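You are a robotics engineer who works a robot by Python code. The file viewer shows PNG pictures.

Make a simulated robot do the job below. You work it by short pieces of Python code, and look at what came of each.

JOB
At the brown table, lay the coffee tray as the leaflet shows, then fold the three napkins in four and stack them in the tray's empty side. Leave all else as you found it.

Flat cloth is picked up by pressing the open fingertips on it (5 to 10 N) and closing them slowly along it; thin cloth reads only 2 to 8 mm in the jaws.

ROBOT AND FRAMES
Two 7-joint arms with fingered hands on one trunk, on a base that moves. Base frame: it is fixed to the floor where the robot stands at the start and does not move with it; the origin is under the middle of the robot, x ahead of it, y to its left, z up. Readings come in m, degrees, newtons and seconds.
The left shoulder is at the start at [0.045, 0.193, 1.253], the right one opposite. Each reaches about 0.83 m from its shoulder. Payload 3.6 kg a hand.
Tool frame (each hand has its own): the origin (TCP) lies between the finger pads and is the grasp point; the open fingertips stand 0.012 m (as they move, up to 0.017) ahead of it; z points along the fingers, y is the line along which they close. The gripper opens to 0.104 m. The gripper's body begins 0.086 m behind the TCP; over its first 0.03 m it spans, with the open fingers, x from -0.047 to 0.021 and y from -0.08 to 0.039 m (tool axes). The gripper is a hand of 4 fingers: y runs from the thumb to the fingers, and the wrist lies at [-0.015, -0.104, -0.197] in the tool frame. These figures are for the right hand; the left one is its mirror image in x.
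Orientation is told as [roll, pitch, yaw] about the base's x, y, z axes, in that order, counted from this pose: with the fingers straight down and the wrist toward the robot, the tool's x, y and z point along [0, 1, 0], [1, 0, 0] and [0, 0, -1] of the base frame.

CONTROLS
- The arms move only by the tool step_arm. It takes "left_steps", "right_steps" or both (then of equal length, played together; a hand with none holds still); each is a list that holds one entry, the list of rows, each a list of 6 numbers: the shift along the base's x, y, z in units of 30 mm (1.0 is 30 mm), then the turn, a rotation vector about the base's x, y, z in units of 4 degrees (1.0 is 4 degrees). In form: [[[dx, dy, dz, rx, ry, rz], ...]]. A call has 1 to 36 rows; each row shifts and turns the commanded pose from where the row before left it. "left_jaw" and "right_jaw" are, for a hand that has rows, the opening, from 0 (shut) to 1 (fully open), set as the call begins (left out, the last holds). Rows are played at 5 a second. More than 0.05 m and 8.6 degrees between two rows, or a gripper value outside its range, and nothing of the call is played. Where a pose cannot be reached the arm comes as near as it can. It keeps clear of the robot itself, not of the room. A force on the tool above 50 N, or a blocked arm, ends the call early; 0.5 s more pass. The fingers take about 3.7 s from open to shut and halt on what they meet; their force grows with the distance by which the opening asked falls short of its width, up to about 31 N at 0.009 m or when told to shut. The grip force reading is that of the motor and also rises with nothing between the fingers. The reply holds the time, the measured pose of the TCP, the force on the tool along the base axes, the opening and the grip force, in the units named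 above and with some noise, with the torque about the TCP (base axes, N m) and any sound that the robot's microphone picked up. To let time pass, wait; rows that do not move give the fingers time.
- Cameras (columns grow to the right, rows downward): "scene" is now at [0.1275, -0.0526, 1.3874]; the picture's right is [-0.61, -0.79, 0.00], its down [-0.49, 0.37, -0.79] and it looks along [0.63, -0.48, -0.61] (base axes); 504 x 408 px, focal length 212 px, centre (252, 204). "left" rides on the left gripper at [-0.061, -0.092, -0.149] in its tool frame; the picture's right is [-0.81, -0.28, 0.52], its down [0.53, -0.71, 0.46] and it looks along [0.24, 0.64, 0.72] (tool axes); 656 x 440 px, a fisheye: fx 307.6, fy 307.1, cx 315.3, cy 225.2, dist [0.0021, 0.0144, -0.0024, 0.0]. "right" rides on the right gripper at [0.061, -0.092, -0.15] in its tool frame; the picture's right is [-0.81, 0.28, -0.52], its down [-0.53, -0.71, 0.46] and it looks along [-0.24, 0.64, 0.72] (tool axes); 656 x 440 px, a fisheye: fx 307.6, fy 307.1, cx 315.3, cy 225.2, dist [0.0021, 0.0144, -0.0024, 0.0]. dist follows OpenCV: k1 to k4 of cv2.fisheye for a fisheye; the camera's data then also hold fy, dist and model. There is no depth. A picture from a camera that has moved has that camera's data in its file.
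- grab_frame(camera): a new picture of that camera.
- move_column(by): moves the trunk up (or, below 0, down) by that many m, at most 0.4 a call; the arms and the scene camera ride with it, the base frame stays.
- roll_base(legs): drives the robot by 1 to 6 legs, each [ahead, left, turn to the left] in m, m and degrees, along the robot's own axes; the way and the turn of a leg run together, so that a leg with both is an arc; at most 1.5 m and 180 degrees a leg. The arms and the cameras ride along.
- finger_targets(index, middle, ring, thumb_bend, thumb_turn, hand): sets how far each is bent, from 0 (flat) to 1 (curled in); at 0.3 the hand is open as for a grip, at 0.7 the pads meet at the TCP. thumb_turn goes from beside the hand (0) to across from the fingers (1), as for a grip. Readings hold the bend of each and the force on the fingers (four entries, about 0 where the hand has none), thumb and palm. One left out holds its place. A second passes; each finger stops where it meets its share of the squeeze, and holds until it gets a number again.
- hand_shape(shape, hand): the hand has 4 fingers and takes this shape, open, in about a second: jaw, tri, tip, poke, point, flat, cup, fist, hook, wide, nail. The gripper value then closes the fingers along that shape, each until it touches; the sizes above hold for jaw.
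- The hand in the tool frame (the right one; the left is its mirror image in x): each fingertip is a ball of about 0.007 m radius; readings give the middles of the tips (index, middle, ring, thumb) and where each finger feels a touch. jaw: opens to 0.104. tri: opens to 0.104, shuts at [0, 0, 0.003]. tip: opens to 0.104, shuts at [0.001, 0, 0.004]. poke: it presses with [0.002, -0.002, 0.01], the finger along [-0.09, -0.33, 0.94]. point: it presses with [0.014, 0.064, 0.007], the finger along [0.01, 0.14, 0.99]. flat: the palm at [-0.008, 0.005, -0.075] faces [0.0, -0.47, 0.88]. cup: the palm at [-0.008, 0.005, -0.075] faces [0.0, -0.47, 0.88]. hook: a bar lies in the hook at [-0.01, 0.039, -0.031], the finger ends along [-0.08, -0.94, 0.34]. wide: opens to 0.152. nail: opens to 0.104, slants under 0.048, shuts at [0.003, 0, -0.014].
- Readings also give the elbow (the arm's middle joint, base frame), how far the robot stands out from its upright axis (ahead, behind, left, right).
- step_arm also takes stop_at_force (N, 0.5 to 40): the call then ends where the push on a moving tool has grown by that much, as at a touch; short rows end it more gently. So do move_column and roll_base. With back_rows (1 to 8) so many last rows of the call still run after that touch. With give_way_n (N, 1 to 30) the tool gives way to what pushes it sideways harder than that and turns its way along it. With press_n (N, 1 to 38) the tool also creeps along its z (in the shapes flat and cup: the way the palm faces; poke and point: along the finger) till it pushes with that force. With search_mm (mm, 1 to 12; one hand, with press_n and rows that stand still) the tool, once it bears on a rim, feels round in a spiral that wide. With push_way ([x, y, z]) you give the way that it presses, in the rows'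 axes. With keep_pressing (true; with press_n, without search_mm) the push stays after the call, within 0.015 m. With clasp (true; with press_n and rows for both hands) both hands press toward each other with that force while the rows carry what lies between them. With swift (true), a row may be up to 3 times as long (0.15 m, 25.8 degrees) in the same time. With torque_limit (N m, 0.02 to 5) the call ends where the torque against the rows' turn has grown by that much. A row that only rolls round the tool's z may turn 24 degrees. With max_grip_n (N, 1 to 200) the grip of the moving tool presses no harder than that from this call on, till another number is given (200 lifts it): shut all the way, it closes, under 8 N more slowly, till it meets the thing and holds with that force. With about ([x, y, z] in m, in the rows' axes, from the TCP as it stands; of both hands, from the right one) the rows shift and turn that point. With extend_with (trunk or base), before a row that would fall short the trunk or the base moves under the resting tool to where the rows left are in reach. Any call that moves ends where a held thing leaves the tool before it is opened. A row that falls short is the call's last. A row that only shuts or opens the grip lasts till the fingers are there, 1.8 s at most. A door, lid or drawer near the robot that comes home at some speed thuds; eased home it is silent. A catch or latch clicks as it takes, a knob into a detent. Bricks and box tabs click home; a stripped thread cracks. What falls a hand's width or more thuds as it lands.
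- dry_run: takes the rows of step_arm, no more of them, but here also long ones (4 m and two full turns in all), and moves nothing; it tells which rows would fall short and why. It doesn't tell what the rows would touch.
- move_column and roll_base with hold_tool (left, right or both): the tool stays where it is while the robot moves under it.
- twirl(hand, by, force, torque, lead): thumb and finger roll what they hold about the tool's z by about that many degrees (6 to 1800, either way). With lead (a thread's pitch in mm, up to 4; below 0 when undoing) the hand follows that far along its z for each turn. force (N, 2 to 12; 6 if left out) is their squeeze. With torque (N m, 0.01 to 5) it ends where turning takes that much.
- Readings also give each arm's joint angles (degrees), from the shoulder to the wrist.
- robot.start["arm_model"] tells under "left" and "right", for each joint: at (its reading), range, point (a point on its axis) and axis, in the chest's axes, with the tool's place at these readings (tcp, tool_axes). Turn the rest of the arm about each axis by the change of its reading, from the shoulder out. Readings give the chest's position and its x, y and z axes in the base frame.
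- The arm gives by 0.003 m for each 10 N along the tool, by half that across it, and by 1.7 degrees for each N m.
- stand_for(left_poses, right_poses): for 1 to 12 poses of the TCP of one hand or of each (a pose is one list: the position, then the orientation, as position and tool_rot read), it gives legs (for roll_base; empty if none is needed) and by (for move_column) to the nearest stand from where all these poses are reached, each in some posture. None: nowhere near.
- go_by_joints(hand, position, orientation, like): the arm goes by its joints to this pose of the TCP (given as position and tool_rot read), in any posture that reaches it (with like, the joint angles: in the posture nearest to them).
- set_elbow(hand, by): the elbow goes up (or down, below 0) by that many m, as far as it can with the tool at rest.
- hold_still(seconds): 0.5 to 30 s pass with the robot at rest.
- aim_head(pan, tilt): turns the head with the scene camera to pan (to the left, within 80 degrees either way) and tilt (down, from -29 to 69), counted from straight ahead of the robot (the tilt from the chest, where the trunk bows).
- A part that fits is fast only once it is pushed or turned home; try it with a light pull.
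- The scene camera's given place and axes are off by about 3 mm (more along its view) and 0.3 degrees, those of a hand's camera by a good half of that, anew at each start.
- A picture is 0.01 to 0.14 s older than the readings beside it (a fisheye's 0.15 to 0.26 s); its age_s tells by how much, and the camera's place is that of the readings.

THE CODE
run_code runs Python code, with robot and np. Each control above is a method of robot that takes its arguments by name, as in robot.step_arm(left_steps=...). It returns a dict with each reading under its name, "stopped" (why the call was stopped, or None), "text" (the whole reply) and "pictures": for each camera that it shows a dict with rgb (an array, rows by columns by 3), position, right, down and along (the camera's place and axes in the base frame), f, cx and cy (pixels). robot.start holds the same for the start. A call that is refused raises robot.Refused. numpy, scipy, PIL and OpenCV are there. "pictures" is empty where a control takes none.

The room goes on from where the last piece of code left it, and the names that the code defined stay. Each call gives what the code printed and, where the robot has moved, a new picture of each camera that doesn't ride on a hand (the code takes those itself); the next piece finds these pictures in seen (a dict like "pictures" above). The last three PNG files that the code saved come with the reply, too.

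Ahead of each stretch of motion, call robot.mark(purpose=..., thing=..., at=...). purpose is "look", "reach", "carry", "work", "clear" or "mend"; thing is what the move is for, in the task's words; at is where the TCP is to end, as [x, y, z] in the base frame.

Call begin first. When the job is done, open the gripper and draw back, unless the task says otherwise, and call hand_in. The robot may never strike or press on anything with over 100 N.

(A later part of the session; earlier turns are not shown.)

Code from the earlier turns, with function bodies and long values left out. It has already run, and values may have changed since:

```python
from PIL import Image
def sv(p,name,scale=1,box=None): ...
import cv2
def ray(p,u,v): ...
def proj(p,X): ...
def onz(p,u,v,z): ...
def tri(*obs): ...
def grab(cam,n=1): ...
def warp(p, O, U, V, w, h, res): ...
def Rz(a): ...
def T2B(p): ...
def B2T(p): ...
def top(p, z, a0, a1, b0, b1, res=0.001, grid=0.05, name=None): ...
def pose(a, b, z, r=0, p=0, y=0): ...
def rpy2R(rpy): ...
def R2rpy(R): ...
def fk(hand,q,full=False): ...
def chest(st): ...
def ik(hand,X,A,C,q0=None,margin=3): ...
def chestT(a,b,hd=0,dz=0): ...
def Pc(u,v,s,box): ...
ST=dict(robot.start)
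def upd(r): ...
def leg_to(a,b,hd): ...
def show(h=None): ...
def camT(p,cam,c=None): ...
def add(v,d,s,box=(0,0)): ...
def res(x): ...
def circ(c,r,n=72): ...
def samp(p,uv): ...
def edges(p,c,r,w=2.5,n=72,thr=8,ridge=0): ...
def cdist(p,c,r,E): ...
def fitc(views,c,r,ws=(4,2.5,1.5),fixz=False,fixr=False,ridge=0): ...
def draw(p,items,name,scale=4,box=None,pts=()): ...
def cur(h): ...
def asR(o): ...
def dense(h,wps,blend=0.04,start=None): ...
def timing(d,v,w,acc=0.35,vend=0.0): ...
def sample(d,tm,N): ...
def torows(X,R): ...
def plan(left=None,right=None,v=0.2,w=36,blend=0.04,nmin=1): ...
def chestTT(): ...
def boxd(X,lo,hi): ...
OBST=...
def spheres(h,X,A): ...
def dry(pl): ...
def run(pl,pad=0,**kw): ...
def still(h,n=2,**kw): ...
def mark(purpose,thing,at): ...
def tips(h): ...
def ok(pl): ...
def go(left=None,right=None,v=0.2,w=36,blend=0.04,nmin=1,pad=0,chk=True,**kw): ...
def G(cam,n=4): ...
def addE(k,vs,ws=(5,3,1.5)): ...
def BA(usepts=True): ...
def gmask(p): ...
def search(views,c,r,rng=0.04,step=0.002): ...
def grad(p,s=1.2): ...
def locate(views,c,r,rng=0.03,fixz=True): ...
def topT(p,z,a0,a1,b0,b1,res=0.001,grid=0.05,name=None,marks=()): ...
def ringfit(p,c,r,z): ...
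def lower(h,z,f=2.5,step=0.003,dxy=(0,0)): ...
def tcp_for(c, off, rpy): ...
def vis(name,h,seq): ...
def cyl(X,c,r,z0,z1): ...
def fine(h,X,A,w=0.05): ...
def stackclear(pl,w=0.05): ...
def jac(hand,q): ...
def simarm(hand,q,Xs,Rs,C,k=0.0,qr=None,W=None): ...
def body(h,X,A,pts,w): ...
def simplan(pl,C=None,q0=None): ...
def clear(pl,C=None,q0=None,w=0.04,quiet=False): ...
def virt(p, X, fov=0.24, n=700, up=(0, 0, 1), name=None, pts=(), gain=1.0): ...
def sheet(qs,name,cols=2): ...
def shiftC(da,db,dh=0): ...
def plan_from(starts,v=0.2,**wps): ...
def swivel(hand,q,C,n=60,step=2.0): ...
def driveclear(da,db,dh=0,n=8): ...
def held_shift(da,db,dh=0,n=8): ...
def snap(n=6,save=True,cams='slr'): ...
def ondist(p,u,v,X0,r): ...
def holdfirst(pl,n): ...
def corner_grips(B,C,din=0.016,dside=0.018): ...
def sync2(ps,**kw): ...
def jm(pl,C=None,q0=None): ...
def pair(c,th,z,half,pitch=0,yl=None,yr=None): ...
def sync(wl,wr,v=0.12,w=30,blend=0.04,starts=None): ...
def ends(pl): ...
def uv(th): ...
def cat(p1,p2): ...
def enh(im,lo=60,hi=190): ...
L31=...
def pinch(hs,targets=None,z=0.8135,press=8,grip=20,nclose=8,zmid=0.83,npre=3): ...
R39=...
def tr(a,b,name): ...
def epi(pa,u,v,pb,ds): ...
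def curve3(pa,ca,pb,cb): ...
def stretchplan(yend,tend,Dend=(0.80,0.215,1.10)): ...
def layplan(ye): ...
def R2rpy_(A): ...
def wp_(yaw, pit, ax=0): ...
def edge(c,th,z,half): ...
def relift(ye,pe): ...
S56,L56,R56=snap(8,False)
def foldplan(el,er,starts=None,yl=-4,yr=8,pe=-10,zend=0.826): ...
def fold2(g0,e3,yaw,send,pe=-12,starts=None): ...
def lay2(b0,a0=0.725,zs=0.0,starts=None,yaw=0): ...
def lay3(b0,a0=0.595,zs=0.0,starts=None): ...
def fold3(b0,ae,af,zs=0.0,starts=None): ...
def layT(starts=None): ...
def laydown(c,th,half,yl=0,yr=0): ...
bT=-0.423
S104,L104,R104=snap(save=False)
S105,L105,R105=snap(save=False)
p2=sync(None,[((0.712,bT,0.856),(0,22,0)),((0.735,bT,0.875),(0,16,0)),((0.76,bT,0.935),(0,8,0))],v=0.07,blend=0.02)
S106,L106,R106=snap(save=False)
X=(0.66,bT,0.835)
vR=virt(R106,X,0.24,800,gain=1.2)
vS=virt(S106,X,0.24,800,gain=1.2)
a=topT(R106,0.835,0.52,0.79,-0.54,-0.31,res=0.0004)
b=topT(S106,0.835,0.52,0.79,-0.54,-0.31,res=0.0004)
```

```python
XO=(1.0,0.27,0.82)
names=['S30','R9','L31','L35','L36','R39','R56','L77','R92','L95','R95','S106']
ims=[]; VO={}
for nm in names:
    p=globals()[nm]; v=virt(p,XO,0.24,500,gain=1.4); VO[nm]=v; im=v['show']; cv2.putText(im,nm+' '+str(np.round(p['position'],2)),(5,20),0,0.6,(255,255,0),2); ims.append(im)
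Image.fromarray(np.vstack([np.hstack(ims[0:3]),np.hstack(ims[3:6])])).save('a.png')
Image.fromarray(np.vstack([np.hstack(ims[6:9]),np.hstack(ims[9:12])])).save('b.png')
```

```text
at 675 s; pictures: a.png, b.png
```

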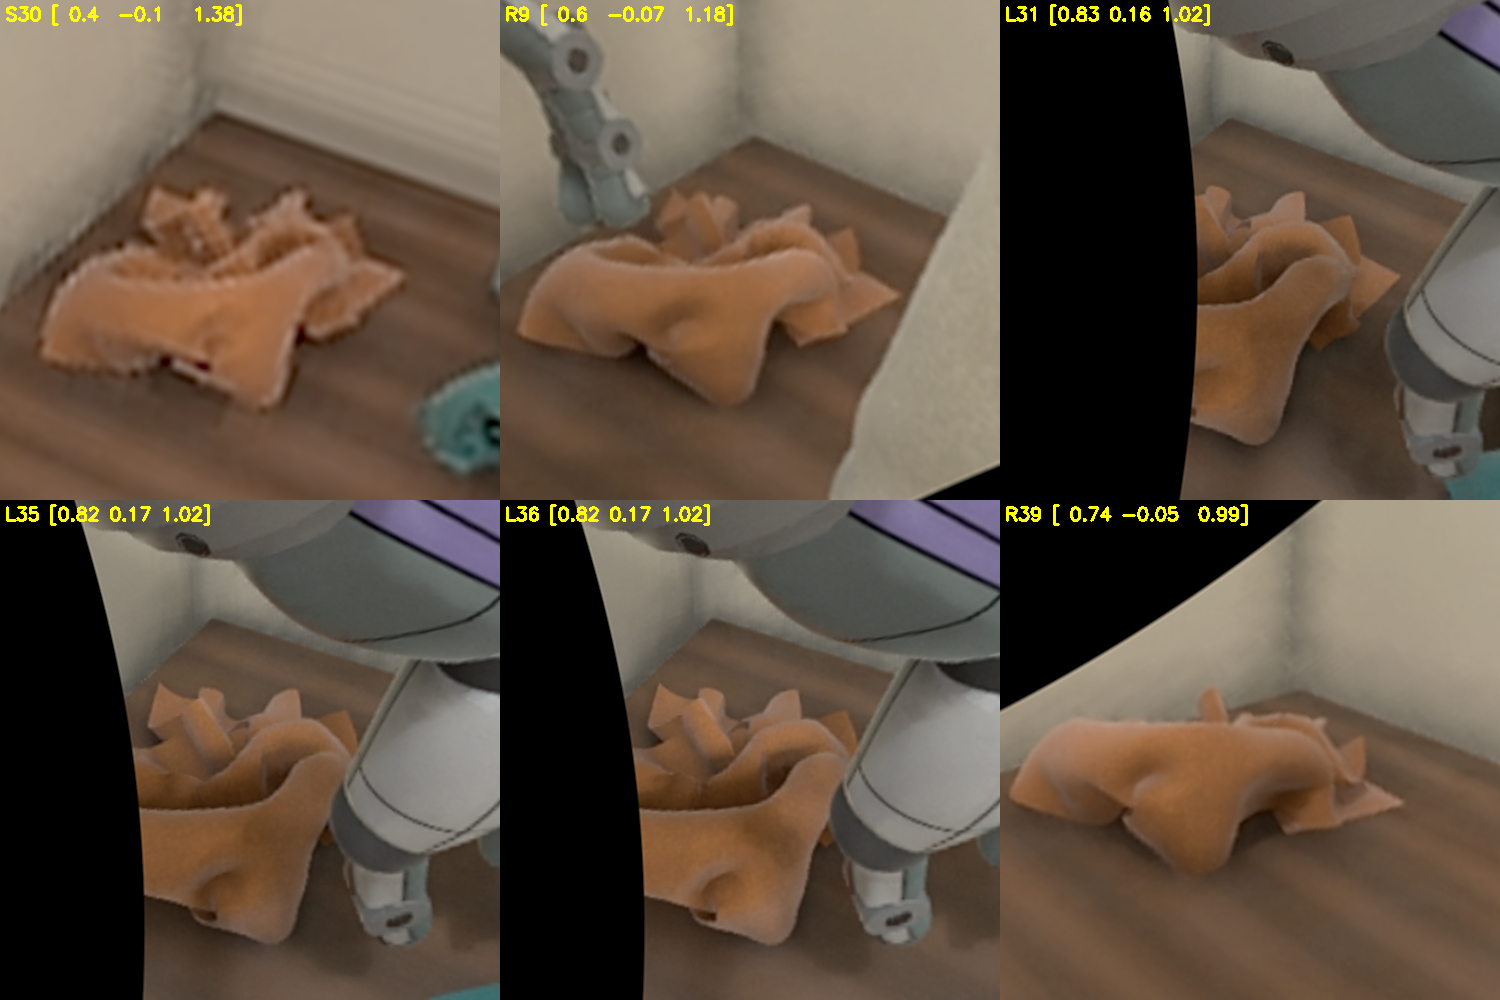

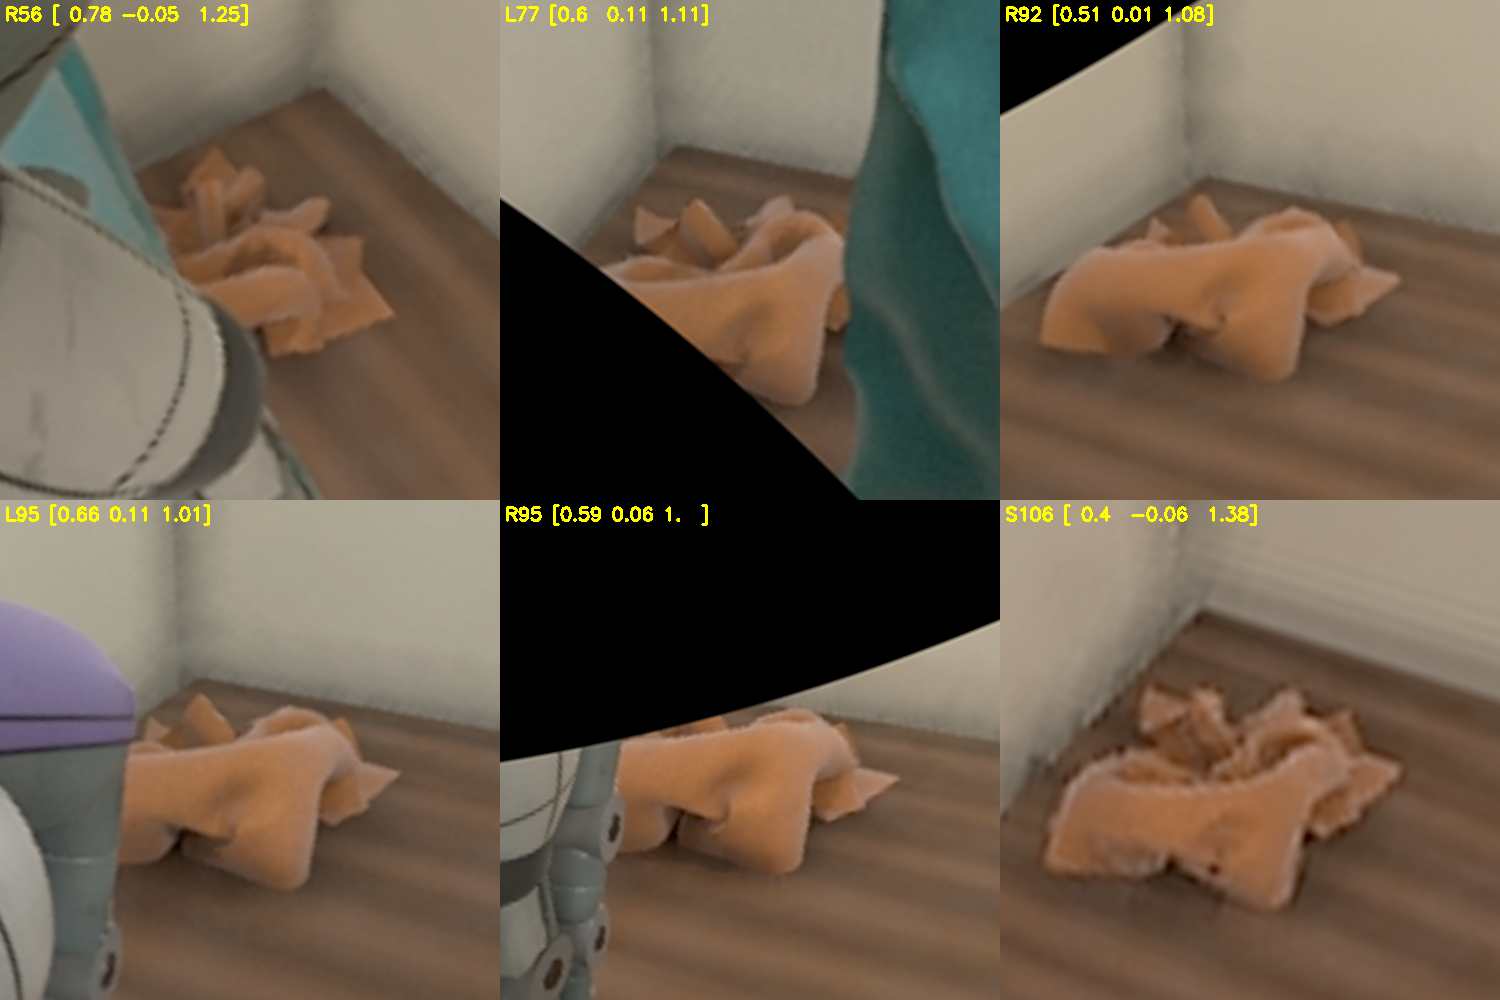

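```python
V=VO
pts={'corner':[('R9',398,295),('L31',400,276),('R39',404,302),('R56',395,316),('L95',401,273),('R92',402,278)],
'far':[('R56',362,237),('L31',350,215),('R9',352,229),('R39',364,237),('L35',349,210)],
'near':[('R56',272,357),('R9',302,347),('R39',286,333),('L31',320,348)],
'near2':[('R56',322,350),('R9',346,332),('R39',340,326),('L31',357,328)],
'lcorner':[('L35',160,183),('L77',137,205),('R9',177,188),('R56',218,148)],
'mid':[('L35',297,189),('R9',307,205),('R56',327,200),('L31',302,192)],
'leftnear':[('R9',18,330),('R39',11,293),('R92',42,345)],
}
OP={}
for k,o in pts.items():
    OP[k],res=tri(*[(V[nm],u,v) for nm,u,v in o]); print(k,OP[k].round(3),res)
a=topT(R56,0.806,0.9,1.12,0.15,0.37,res=0.0003);b=topT(L31,0.806,0.9,1.12,0.15,0.37,res=0.0003); Image.fromarray(np.hstack([a,b])).save('b.png')
a=virt(R56,(1.035,0.22,0.81),0.12,700,gain=1.5)['show'];b=virt(L31,(1.035,0.22,0.81),0.12,700,gain=1.5)['show'];c_=virt(R39,(1.035,0.22,0.81),0.12,700,gain=1.5)['show']; Image.fromarray(np.hstack([a,b,c_])).save('a.png')
```

```text
corner [1.04  0.207 0.803] [0.003, 0.0004, 0.0011, 0.0017, 0.0013, 0.0005]
far [1.045 0.24  0.825] [0.0027, 0.0003, 0.0029, 0.0014, 0.0019]
near [0.979 0.22  0.802] [0.0019, 0.0024, 0.0007, 0.0015]
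near2 [1.001 0.211 0.801] [0.0016, 0.0018, 0.0022, 0.0007]
lcorner [1.033 0.349 0.808] [0.0011, 0.0002, 0.0008, 0.0012]
mid [1.045 0.269 0.826] [0.0014, 0.0024, 0.0024, 0.0009]
leftnear [0.897 0.318 0.808] [0.0019, 0.0022, 0.0022]
at 675 s; pictures: b.png
```

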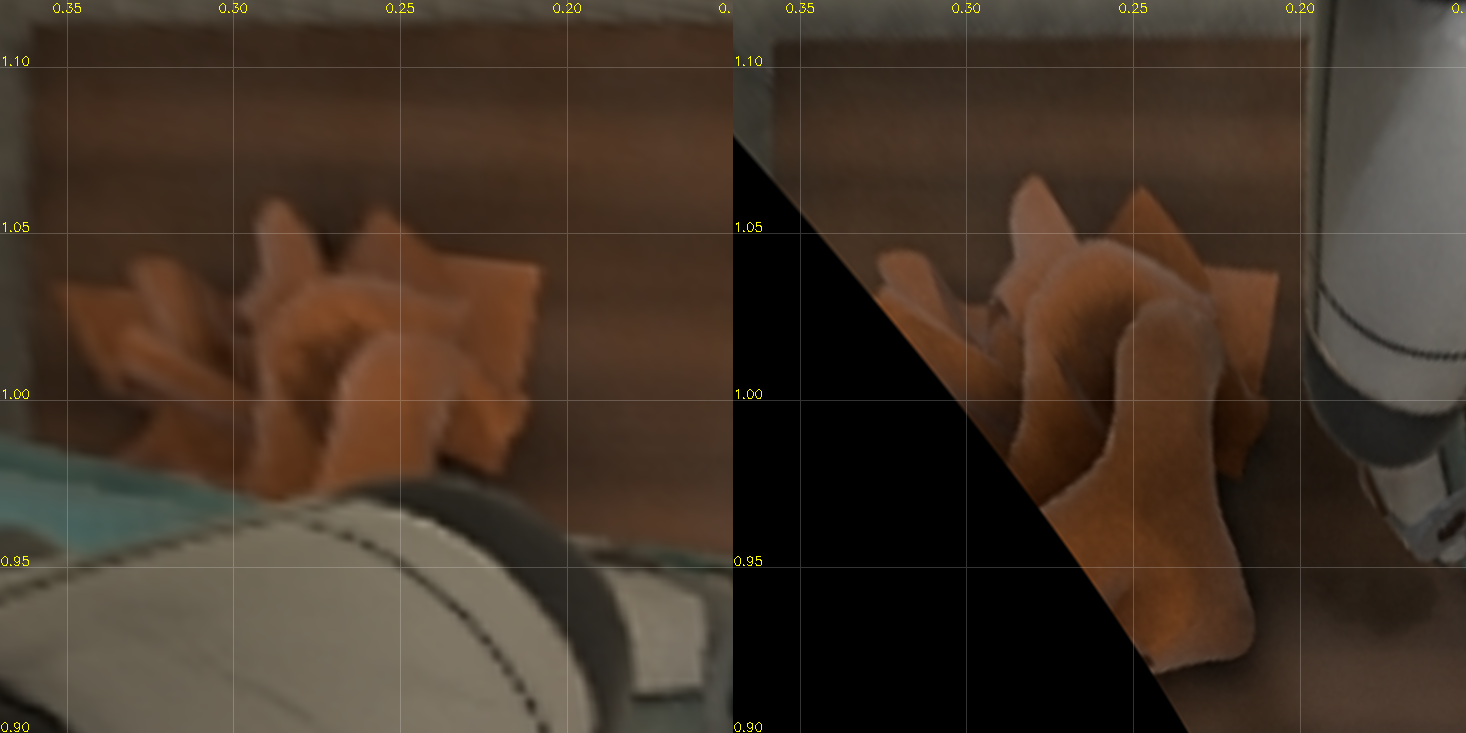

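```python
driveclear(0.137,-0.03)
print(ST.get('robot stands out'),[k for k in ST.keys()])
print(OBST)
```

```text
{('left', 'table'): (0.036, np.float64(1.0), 'fing'), ('right', 'shelf'): (0.053, np.float64(1.0), 'hand')}
None ['stopped', 'text', 'time_s', 'left_position', 'left_tool_rot', 'left_ft_force', 'left_wrist_torque', 'left_width', 'left_finger_force', 'left_shape', 'left_bend', 'left_finger forces', 'left_fingertips', 'left_joint angles', 'left_elbow', 'right_position', 'right_tool_rot', 'right_ft_force', 'right_wrist_torque', 'right_width', 'right_finger_force', 'right_shape', 'right_bend', 'right_finger forces', 'right_fingertips', 'right_joint angles', 'right_elbow', 'trunk travel left (down, up)', 'robot x, y, heading', 'stands out', 'chest position', 'chest axes', 'head pan, tilt', 'pictures', 'arm_model', 'right hand out of reach, approached as far as the arm can', "left joints allow a turn about the tool's z of", "right joints allow a turn about the tool's z of", 'left_mean force', 'right_mean force', 'right_touch', 'stopped in row 10 (right hand)', 'stopped in row 6 (right hand)', 'left_touch', 'stopped in row 4 (left hand)', 'stopped in row 6 (left hand)', 'stopped in row 11 (left hand)', 'stopped in row 11 (right hand)', 'stopped in row 10 (left hand)', 'stopped in row 7 (right hand)']
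{'shelf': ([0.96, -0.52, 1.11], [1.13, -0.045, 1.5]), 'cleat': ([1.09, -0.52, 1.07], [1.13, -0.045, 1.12]), 'wall': ([1.125, -2, 0], [2, 2, 3]), 'lwall': ([-2, 0.378, 0], [2, 1, 3]), 'counter': ([0.48, -2, 0], [1.13, -0.555, 0.915]), 'table': ([0.495, -0.522, 0.76], [1.12, 0.365, 0.801])}
at 675 s; pictures: none, as the robot has not moved
```

```python
gO=np.array([1.029,0.215])
mark('reach','orange napkin',(*gO,0.8135))
upd(robot.roll_base(legs=[leg_to(0.40,-0.095,0)])); show(None)
pl=sync([((0.80,0.205,0.90),(0,0,6)),((0.97,0.205,0.895),(0,0,-3)),((1.026,0.208,0.872),(0,0,-5))],None,v=0.14)
w_,ap,q=clear(pl); g=ok(pl); print(w_,ap,g)
if w_>0.015 and g:
    run(pl,left_jaw=0.22); show('left')
    S107,L107,R107=snap(cams='l')
    a=virt(L107,(1.025,0.22,0.81),0.12,800,gain=1.5)['show'];b=virt(S107,(1.025,0.22,0.81),0.2,800,gain=1.5)['show']; Image.fromarray(np.hstack([a,b])).save('a.png')
    topT(L107,0.804,0.95,1.09,0.16,0.30,res=0.0002,grid=0.01,name='b.png')
```

```text
left T [0.671 0.225 0.848] [-0.2  0.  14.3] w 0.0299 gf 0.1 F [ 0.3  0.1 -0.3] ff [0.0, 0.1, 0.1, 0.1, 0.0, 0.0] el [0.278 0.225 1.018] q [-21.0, 22.1, 18.0, 138.2, 16.4, -65.5, 20.9]
right T [ 0.8988 -0.4525  0.935 ] [0.1 7.7 0. ] w 0.0368 gf 0.0 F [ 0.2 -0.   0. ] ff [0.0, 0.0, 0.0, 0.0, 0.1, 0.0] el [ 0.551 -0.567  1.172] q [63.9, 69.1, -53.5, 98.9, 60.3, -59.9, 30.1]
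base [ 0.3955 -0.0926] 0.2 chest [ 0.4229 -0.0925  1.2611] t 676.6 stop None
left 15 rows; near: {} jmargin 6 (j4 row 0) end el [0.64 0.22 1.04] q [ 56.  24. -13.  67.  30. -64.  -4.]
0.035 0.2612204035036275 True
["left joints allow a turn about the tool's z of: [40.0, -90.0]"]
left T [1.0264 0.2075 0.8723] [-0.1 -0.1 -5. ] w 0.0232 gf 0.1 F [-0.   0.1 -0.3] ff [0.1, 0.1, 0.0, 0.1, 0.0, 0.0] el [0.635 0.223 1.041] q [55.7, 24.2, -12.5, 66.9, 30.2, -63.7, -4.5]
base [ 0.3958 -0.0927] 0.2 chest [ 0.4238 -0.0927  1.2611] t 680.1 stop None
at 680 s; pictures: scene, l.png, a.png, b.png
```

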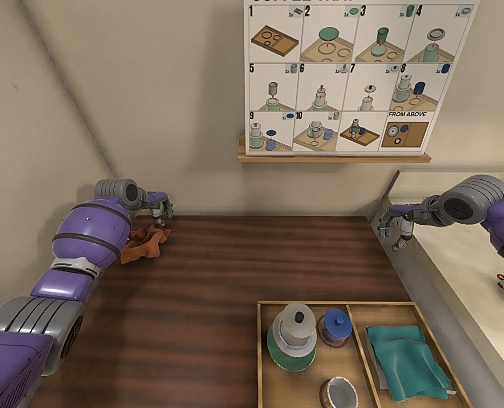

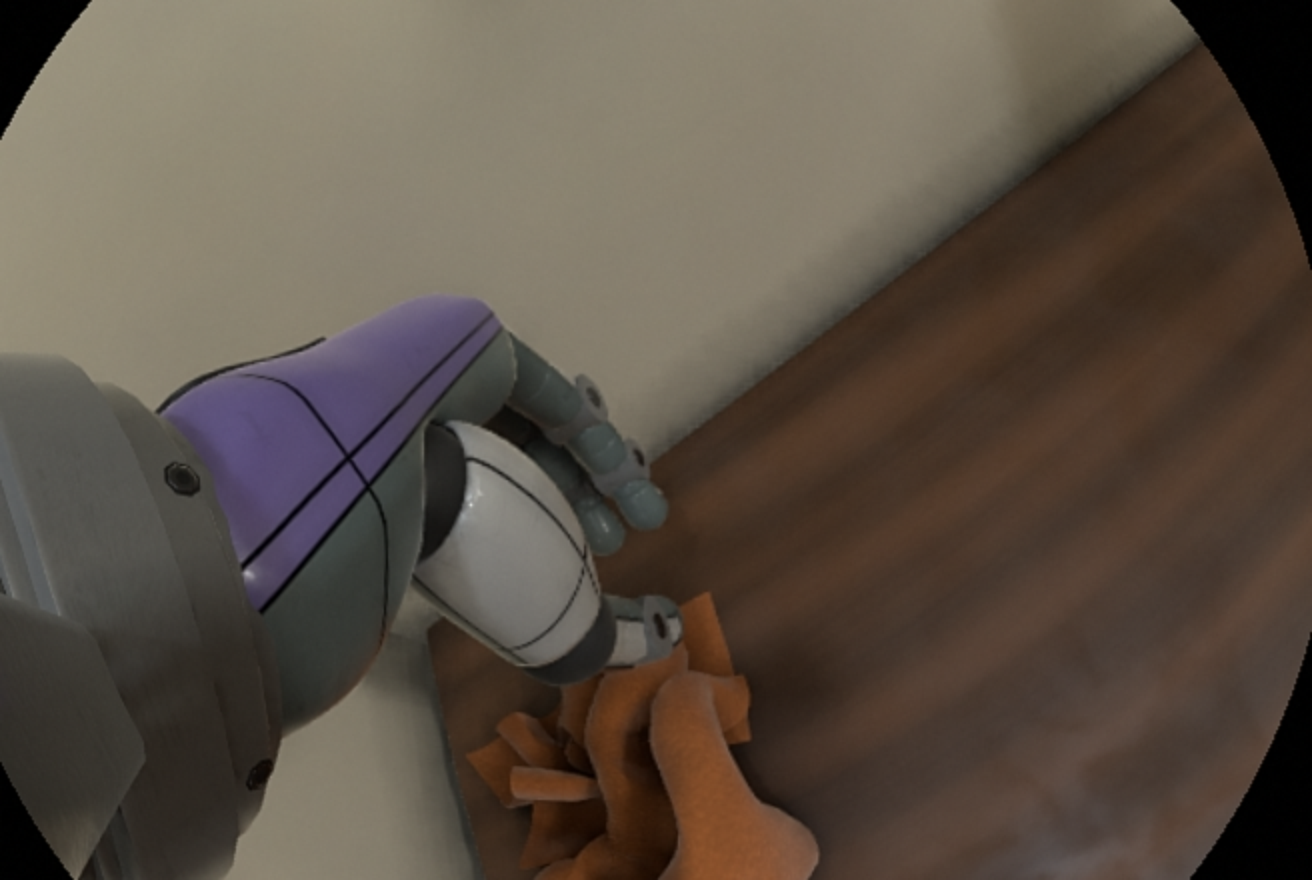

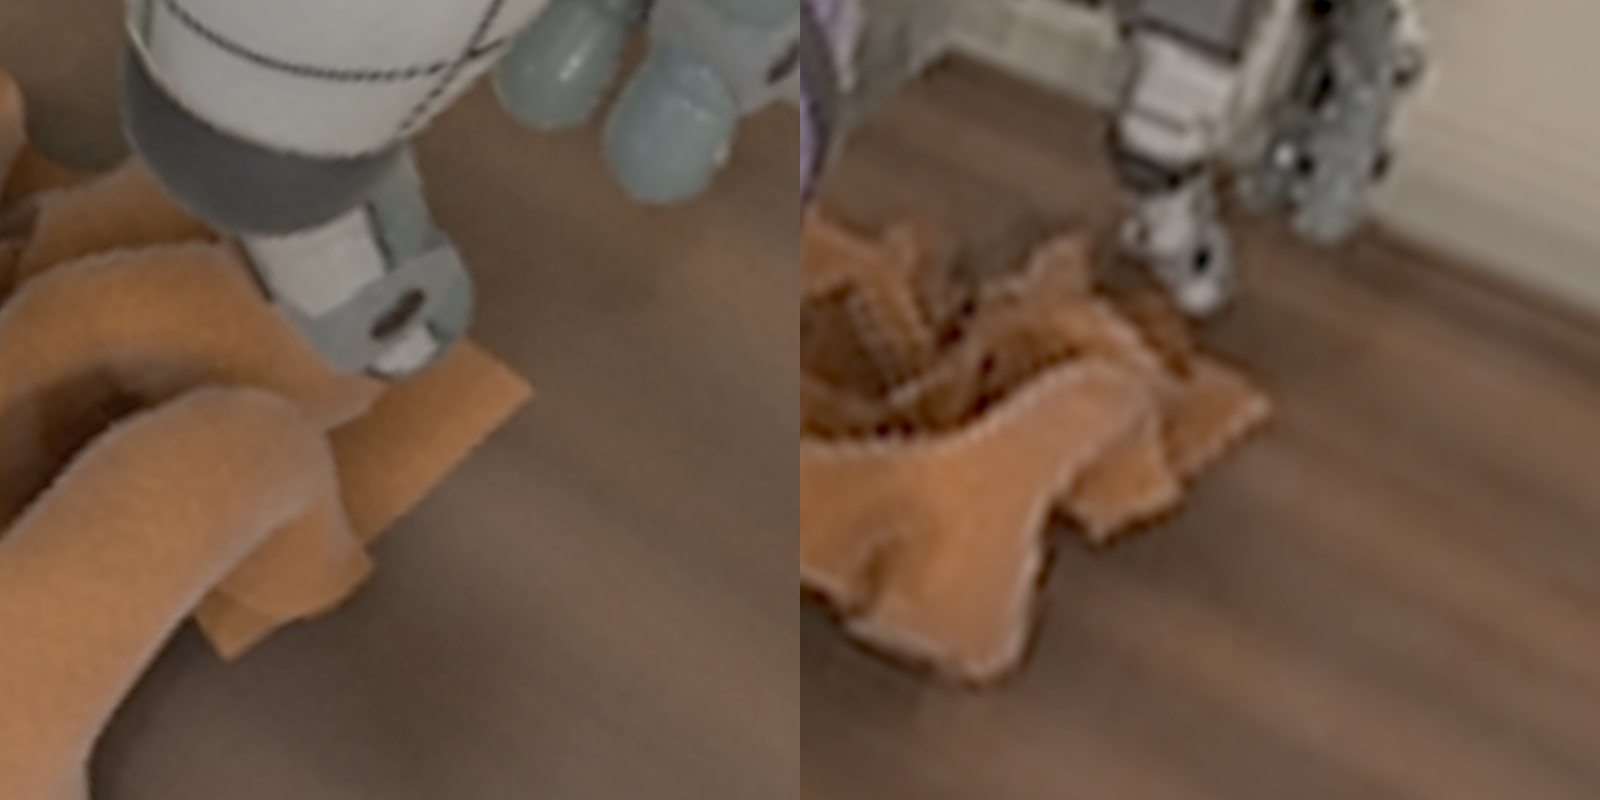

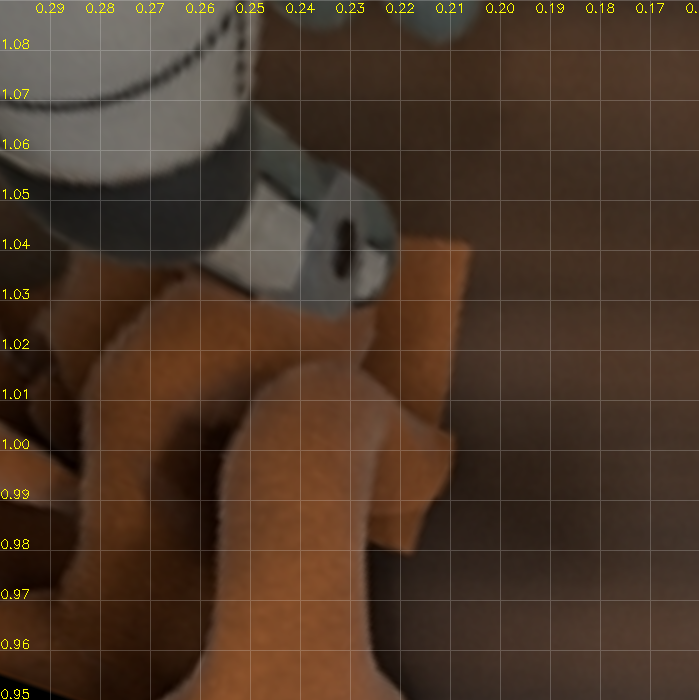

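```python
pl=sync([((1.037,0.2145,0.845),None),((1.037,0.2155,0.82),None),((1.0305,0.216,0.8145),None)],None,v=0.045,blend=0.008)
print(clear(pl)[:2])
run(pl); still('left',3,press_n=6.5); show('left'); print(tips('left').round(4))
S108,L108,R108=snap(save=False)
a=virt(L108,(1.025,0.22,0.81),0.12,800,gain=1.5)['show'];b=virt(S108,(1.025,0.22,0.81),0.2,800,gain=1.5)['show']; Image.fromarray(np.hstack([a,b])).save('a.png')
```

```text
left 9 rows; near: {'wall': (0.024, 7, 'fing')} jmargin 45 (j2 row 7) end el [0.64 0.21 1.04] q [ 56.  22. -13.  54.  32. -53. -10.]
(0.024, np.float64(0.2612065059730575))
["left joints allow a turn about the tool's z of: [30.0, -80.0]"]
['left_mean force: [-0.11, 0.3, 4.58]', 'left_touch: [-, -, -, [-0.0028, -0.0231, 0.012]]', 'right_mean force: [0.28, -0.15, -0.09]', "left joints allow a turn about the tool's z of: [30.0, -80.0]"] None
left T [1.0317 0.2165 0.8123] [-0.1 -0.2 -4.9] w 0.022 gf 0.1 F [-0.9  0.3  9.2] ff [0.1, 0.1, 0.0, 0.0, 2.6, 0.1] el [0.643 0.21  1.042] q [56.9, 21.6, -13.0, 52.5, 31.6, -52.1, -11.0]
base [ 0.3958 -0.0927] 0.2 chest [ 0.4229 -0.0931  1.2612] t 683.4 stop None
[[1.0494 0.2054 0.8084]
 [1.0514 0.2225 0.8084]
 [1.0268 0.2421 0.8672]
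 [1.0131 0.2196 0.809 ]]
at 683 s; pictures: scene, a.png
```

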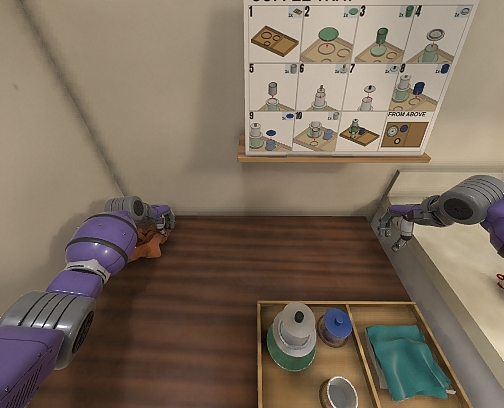

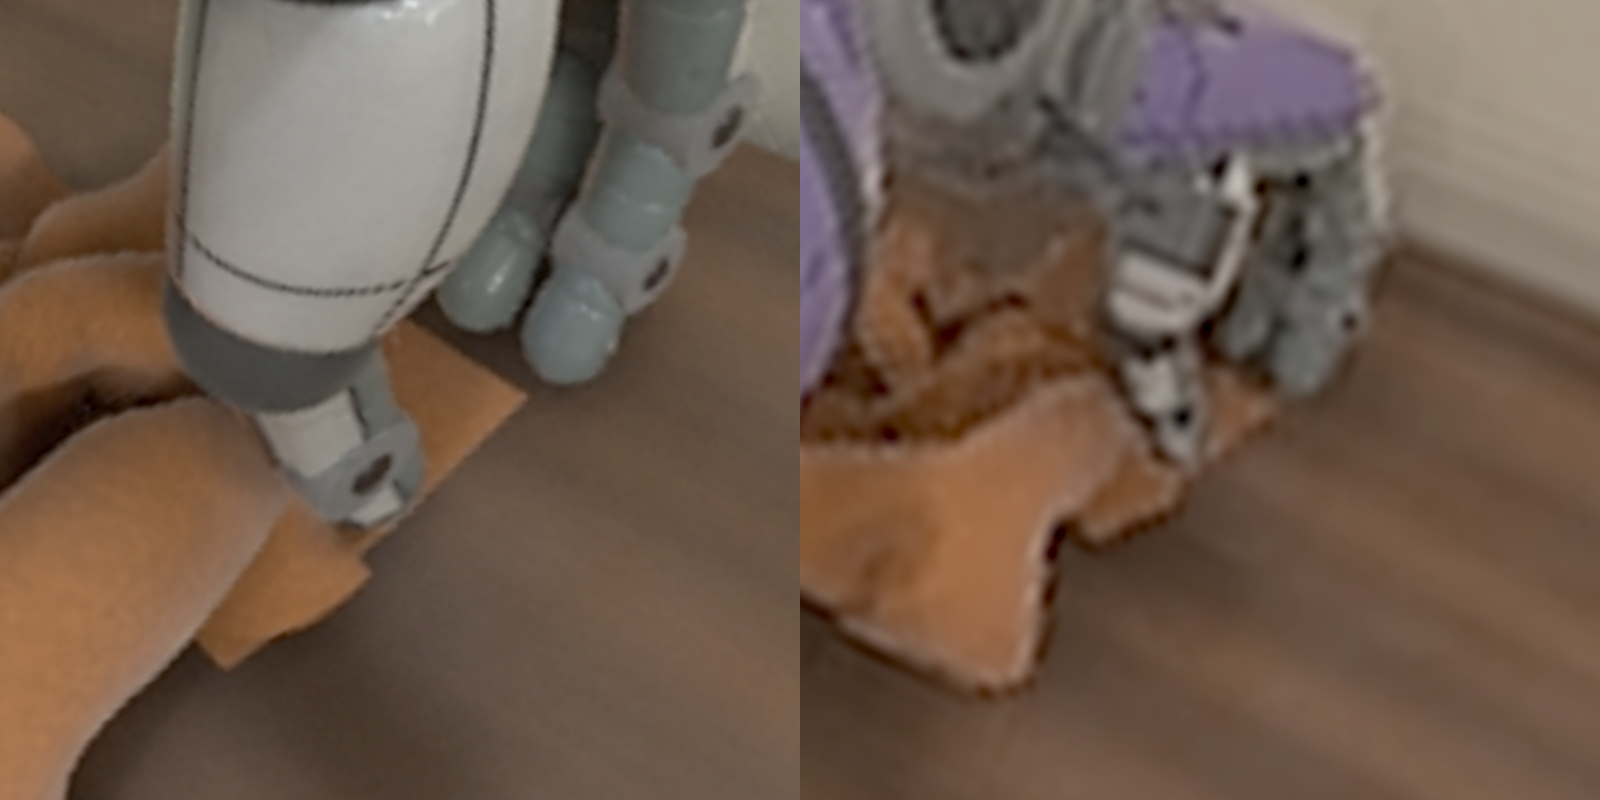

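```python
still('left',8,press_n=6.5,left_jaw=0,max_grip_n=16); show('left'); print(tips('left').round(4))
S109,L109,R109=snap(save=False)
a=virt(L109,(1.025,0.22,0.81),0.12,800,gain=1.5)['show'];b=virt(S109,(1.025,0.22,0.81),0.2,800,gain=1.5)['show']; Image.fromarray(np.hstack([a,b])).save('a.png')
```

```text
['left_mean force: [-1.37, -0.22, 6.41]', 'right_mean force: [0.32, -0.13, -0.07]', "left joints allow a turn about the tool's z of: [30.0, -80.0]"] None
left T [1.0313 0.2162 0.8122] [ 0.  -0.1 -4.9] w 0.0 gf 15.7 F [-0.7 -0.1  5.4] ff [0.1, 0.1, 0.1, 0.1, 0.0, 0.0] el [0.643 0.21  1.041] q [56.7, 21.7, -13.0, 53.0, 31.5, -52.3, -10.7]
base [ 0.3958 -0.0927] 0.2 chest [ 0.4235 -0.0928  1.261 ] t 686.7 stop None
[[1.0308 0.2102 0.8095]
 [1.034  0.2255 0.8075]
 [1.0293 0.2417 0.8771]
 [1.0269 0.2172 0.8095]]
at 687 s; pictures: scene, a.png
```

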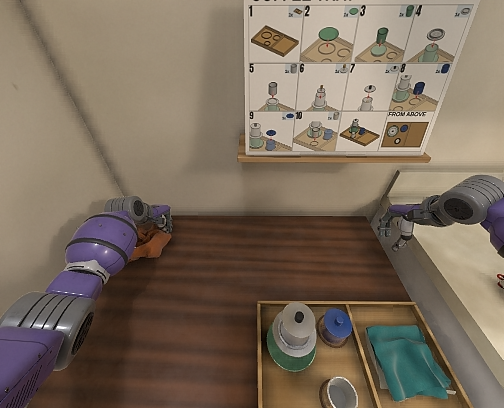

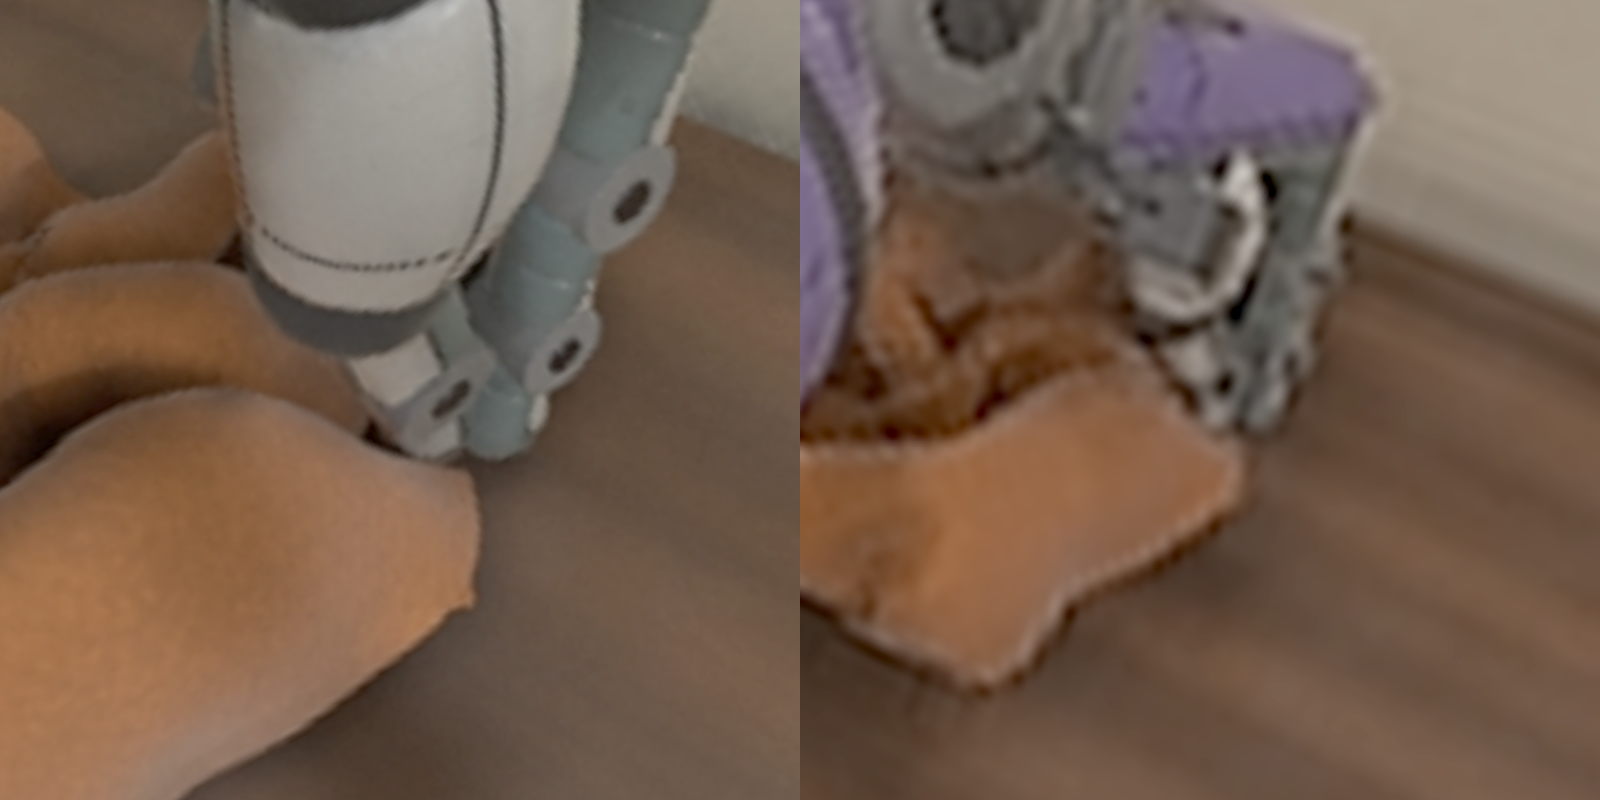

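```python
mark('carry','orange napkin',(1.028,0.21,0.85))
run(sync([((1.03,0.212,0.85),None)],None,v=0.05)); show('left'); print(((tips('left')-cur('left')[0])@cur('left')[1]).round(4))
S110,L110,R110=snap(cams='l')
a=virt(L110,(1.02,0.22,0.82),0.14,800,gain=1.5)['show'];b=virt(S110,(1.02,0.22,0.82),0.2,800,gain=1.5)['show']; Image.fromarray(np.hstack([a,b])).save('a.png')
```

```text
["left joints allow a turn about the tool's z of: [40.0, -90.0]"]
left T [1.0293 0.2122 0.8474] [-0.1 -0.1 -4.9] w 0.0 gf 16.3 F [ 0.6 -0.3 -0.3] ff [0.1, 0.0, 0.0, 0.1, 0.1, 0.0] el [0.637 0.219 1.041] q [55.9, 23.2, -12.7, 61.5, 30.4, -59.1, -6.8]
base [ 0.3958 -0.0927] 0.2 chest [ 0.4238 -0.0927  1.2611] t 688.2 stop None
[[-0.006  -0.      0.0027]
 [ 0.0095  0.0019  0.0047]
 [ 0.0252 -0.0041 -0.0649]
 [ 0.0006 -0.0045  0.0027]]
at 689 s; pictures: scene, l.png, a.png
```

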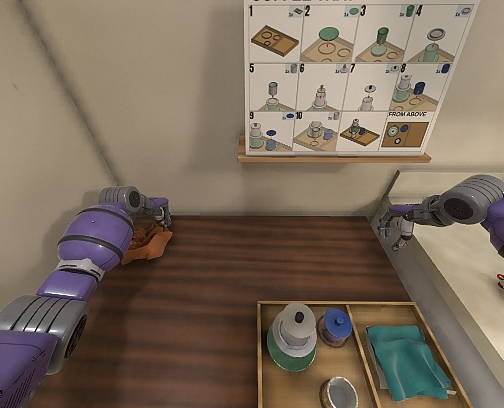

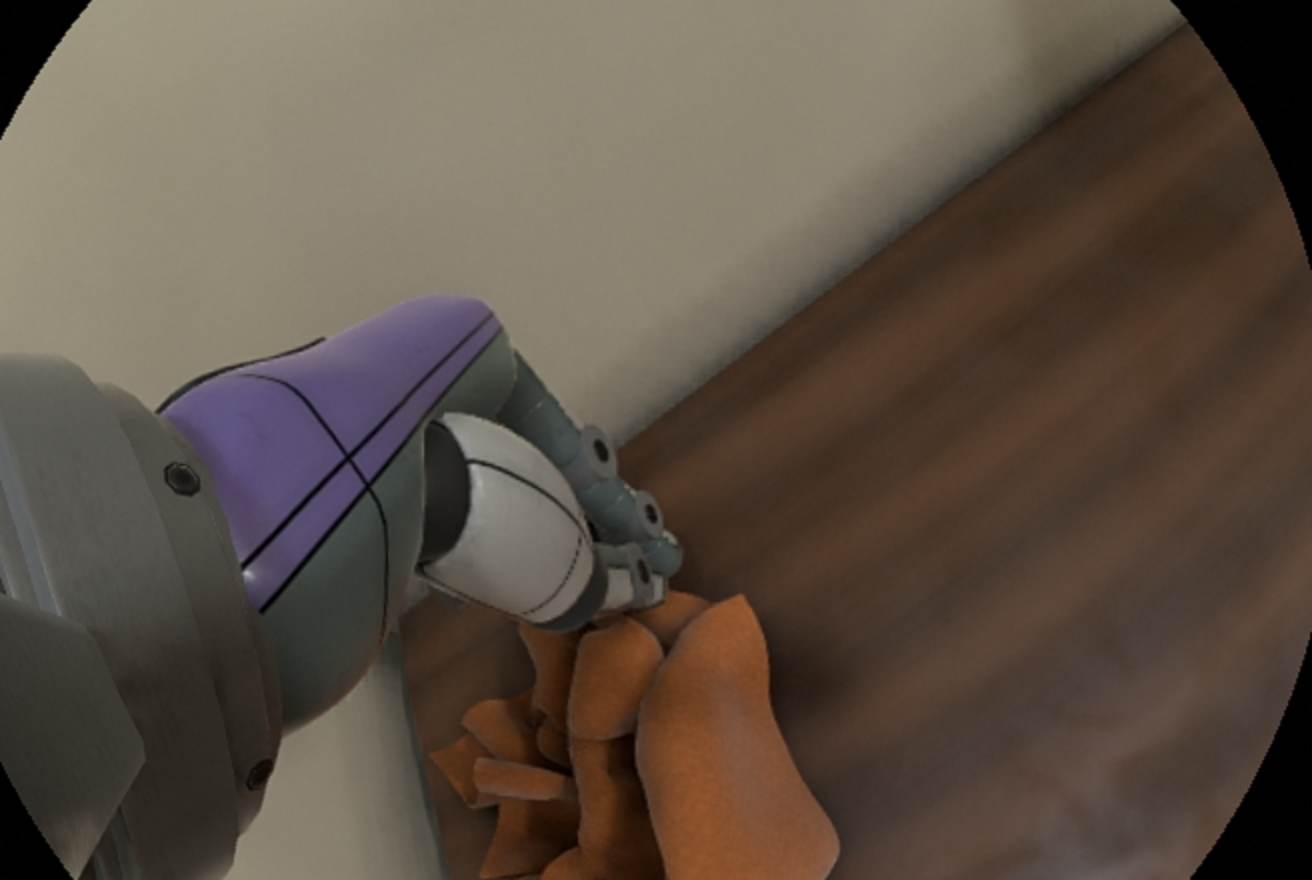

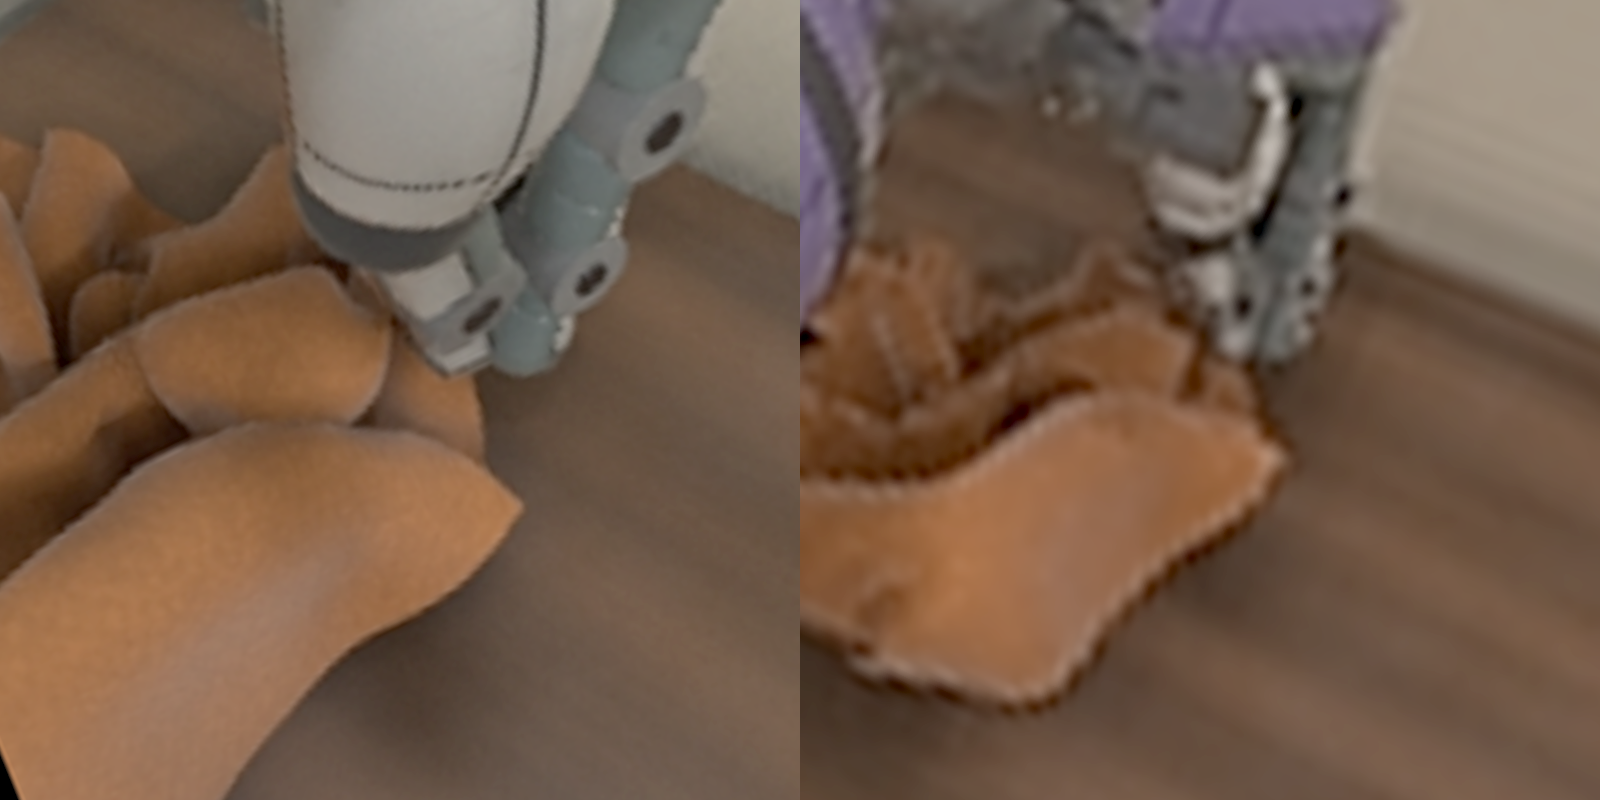

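```python
run(sync([((1.025,0.195,0.885),None)],None,v=0.06)); show('left'); print(((tips('left')-cur('left')[0])@cur('left')[1]).round(4))
S111,L111,R111=snap(cams='l')
a=virt(L111,(1.01,0.23,0.83),0.18,800,gain=1.5)['show'];b=virt(S111,(1.01,0.23,0.83),0.22,800,gain=1.5)['show']; Image.fromarray(np.hstack([a,b])).save('a.png')
```

```text
["left joints allow a turn about the tool's z of: [50.0, -90.0]"]
left T [1.0247 0.1961 0.8844] [ 0.   0.  -4.9] w 0.0 gf 16.1 F [ 0.4 -0.1 -0.4] ff [0.0, 0.1, 0.0, 0.0, 0.0, 0.0] el [0.635 0.221 1.04 ] q [55.5, 23.8, -12.8, 70.3, 28.8, -66.4, -2.2]
base [ 0.3958 -0.0927] 0.2 chest [ 0.4239 -0.0927  1.2611] t 689.9 stop None
[[-0.006   0.      0.0027]
 [ 0.0095  0.0019  0.0047]
 [ 0.0252 -0.0041 -0.0649]
 [ 0.0006 -0.0045  0.0027]]
at 690 s; pictures: scene, l.png, a.png
```

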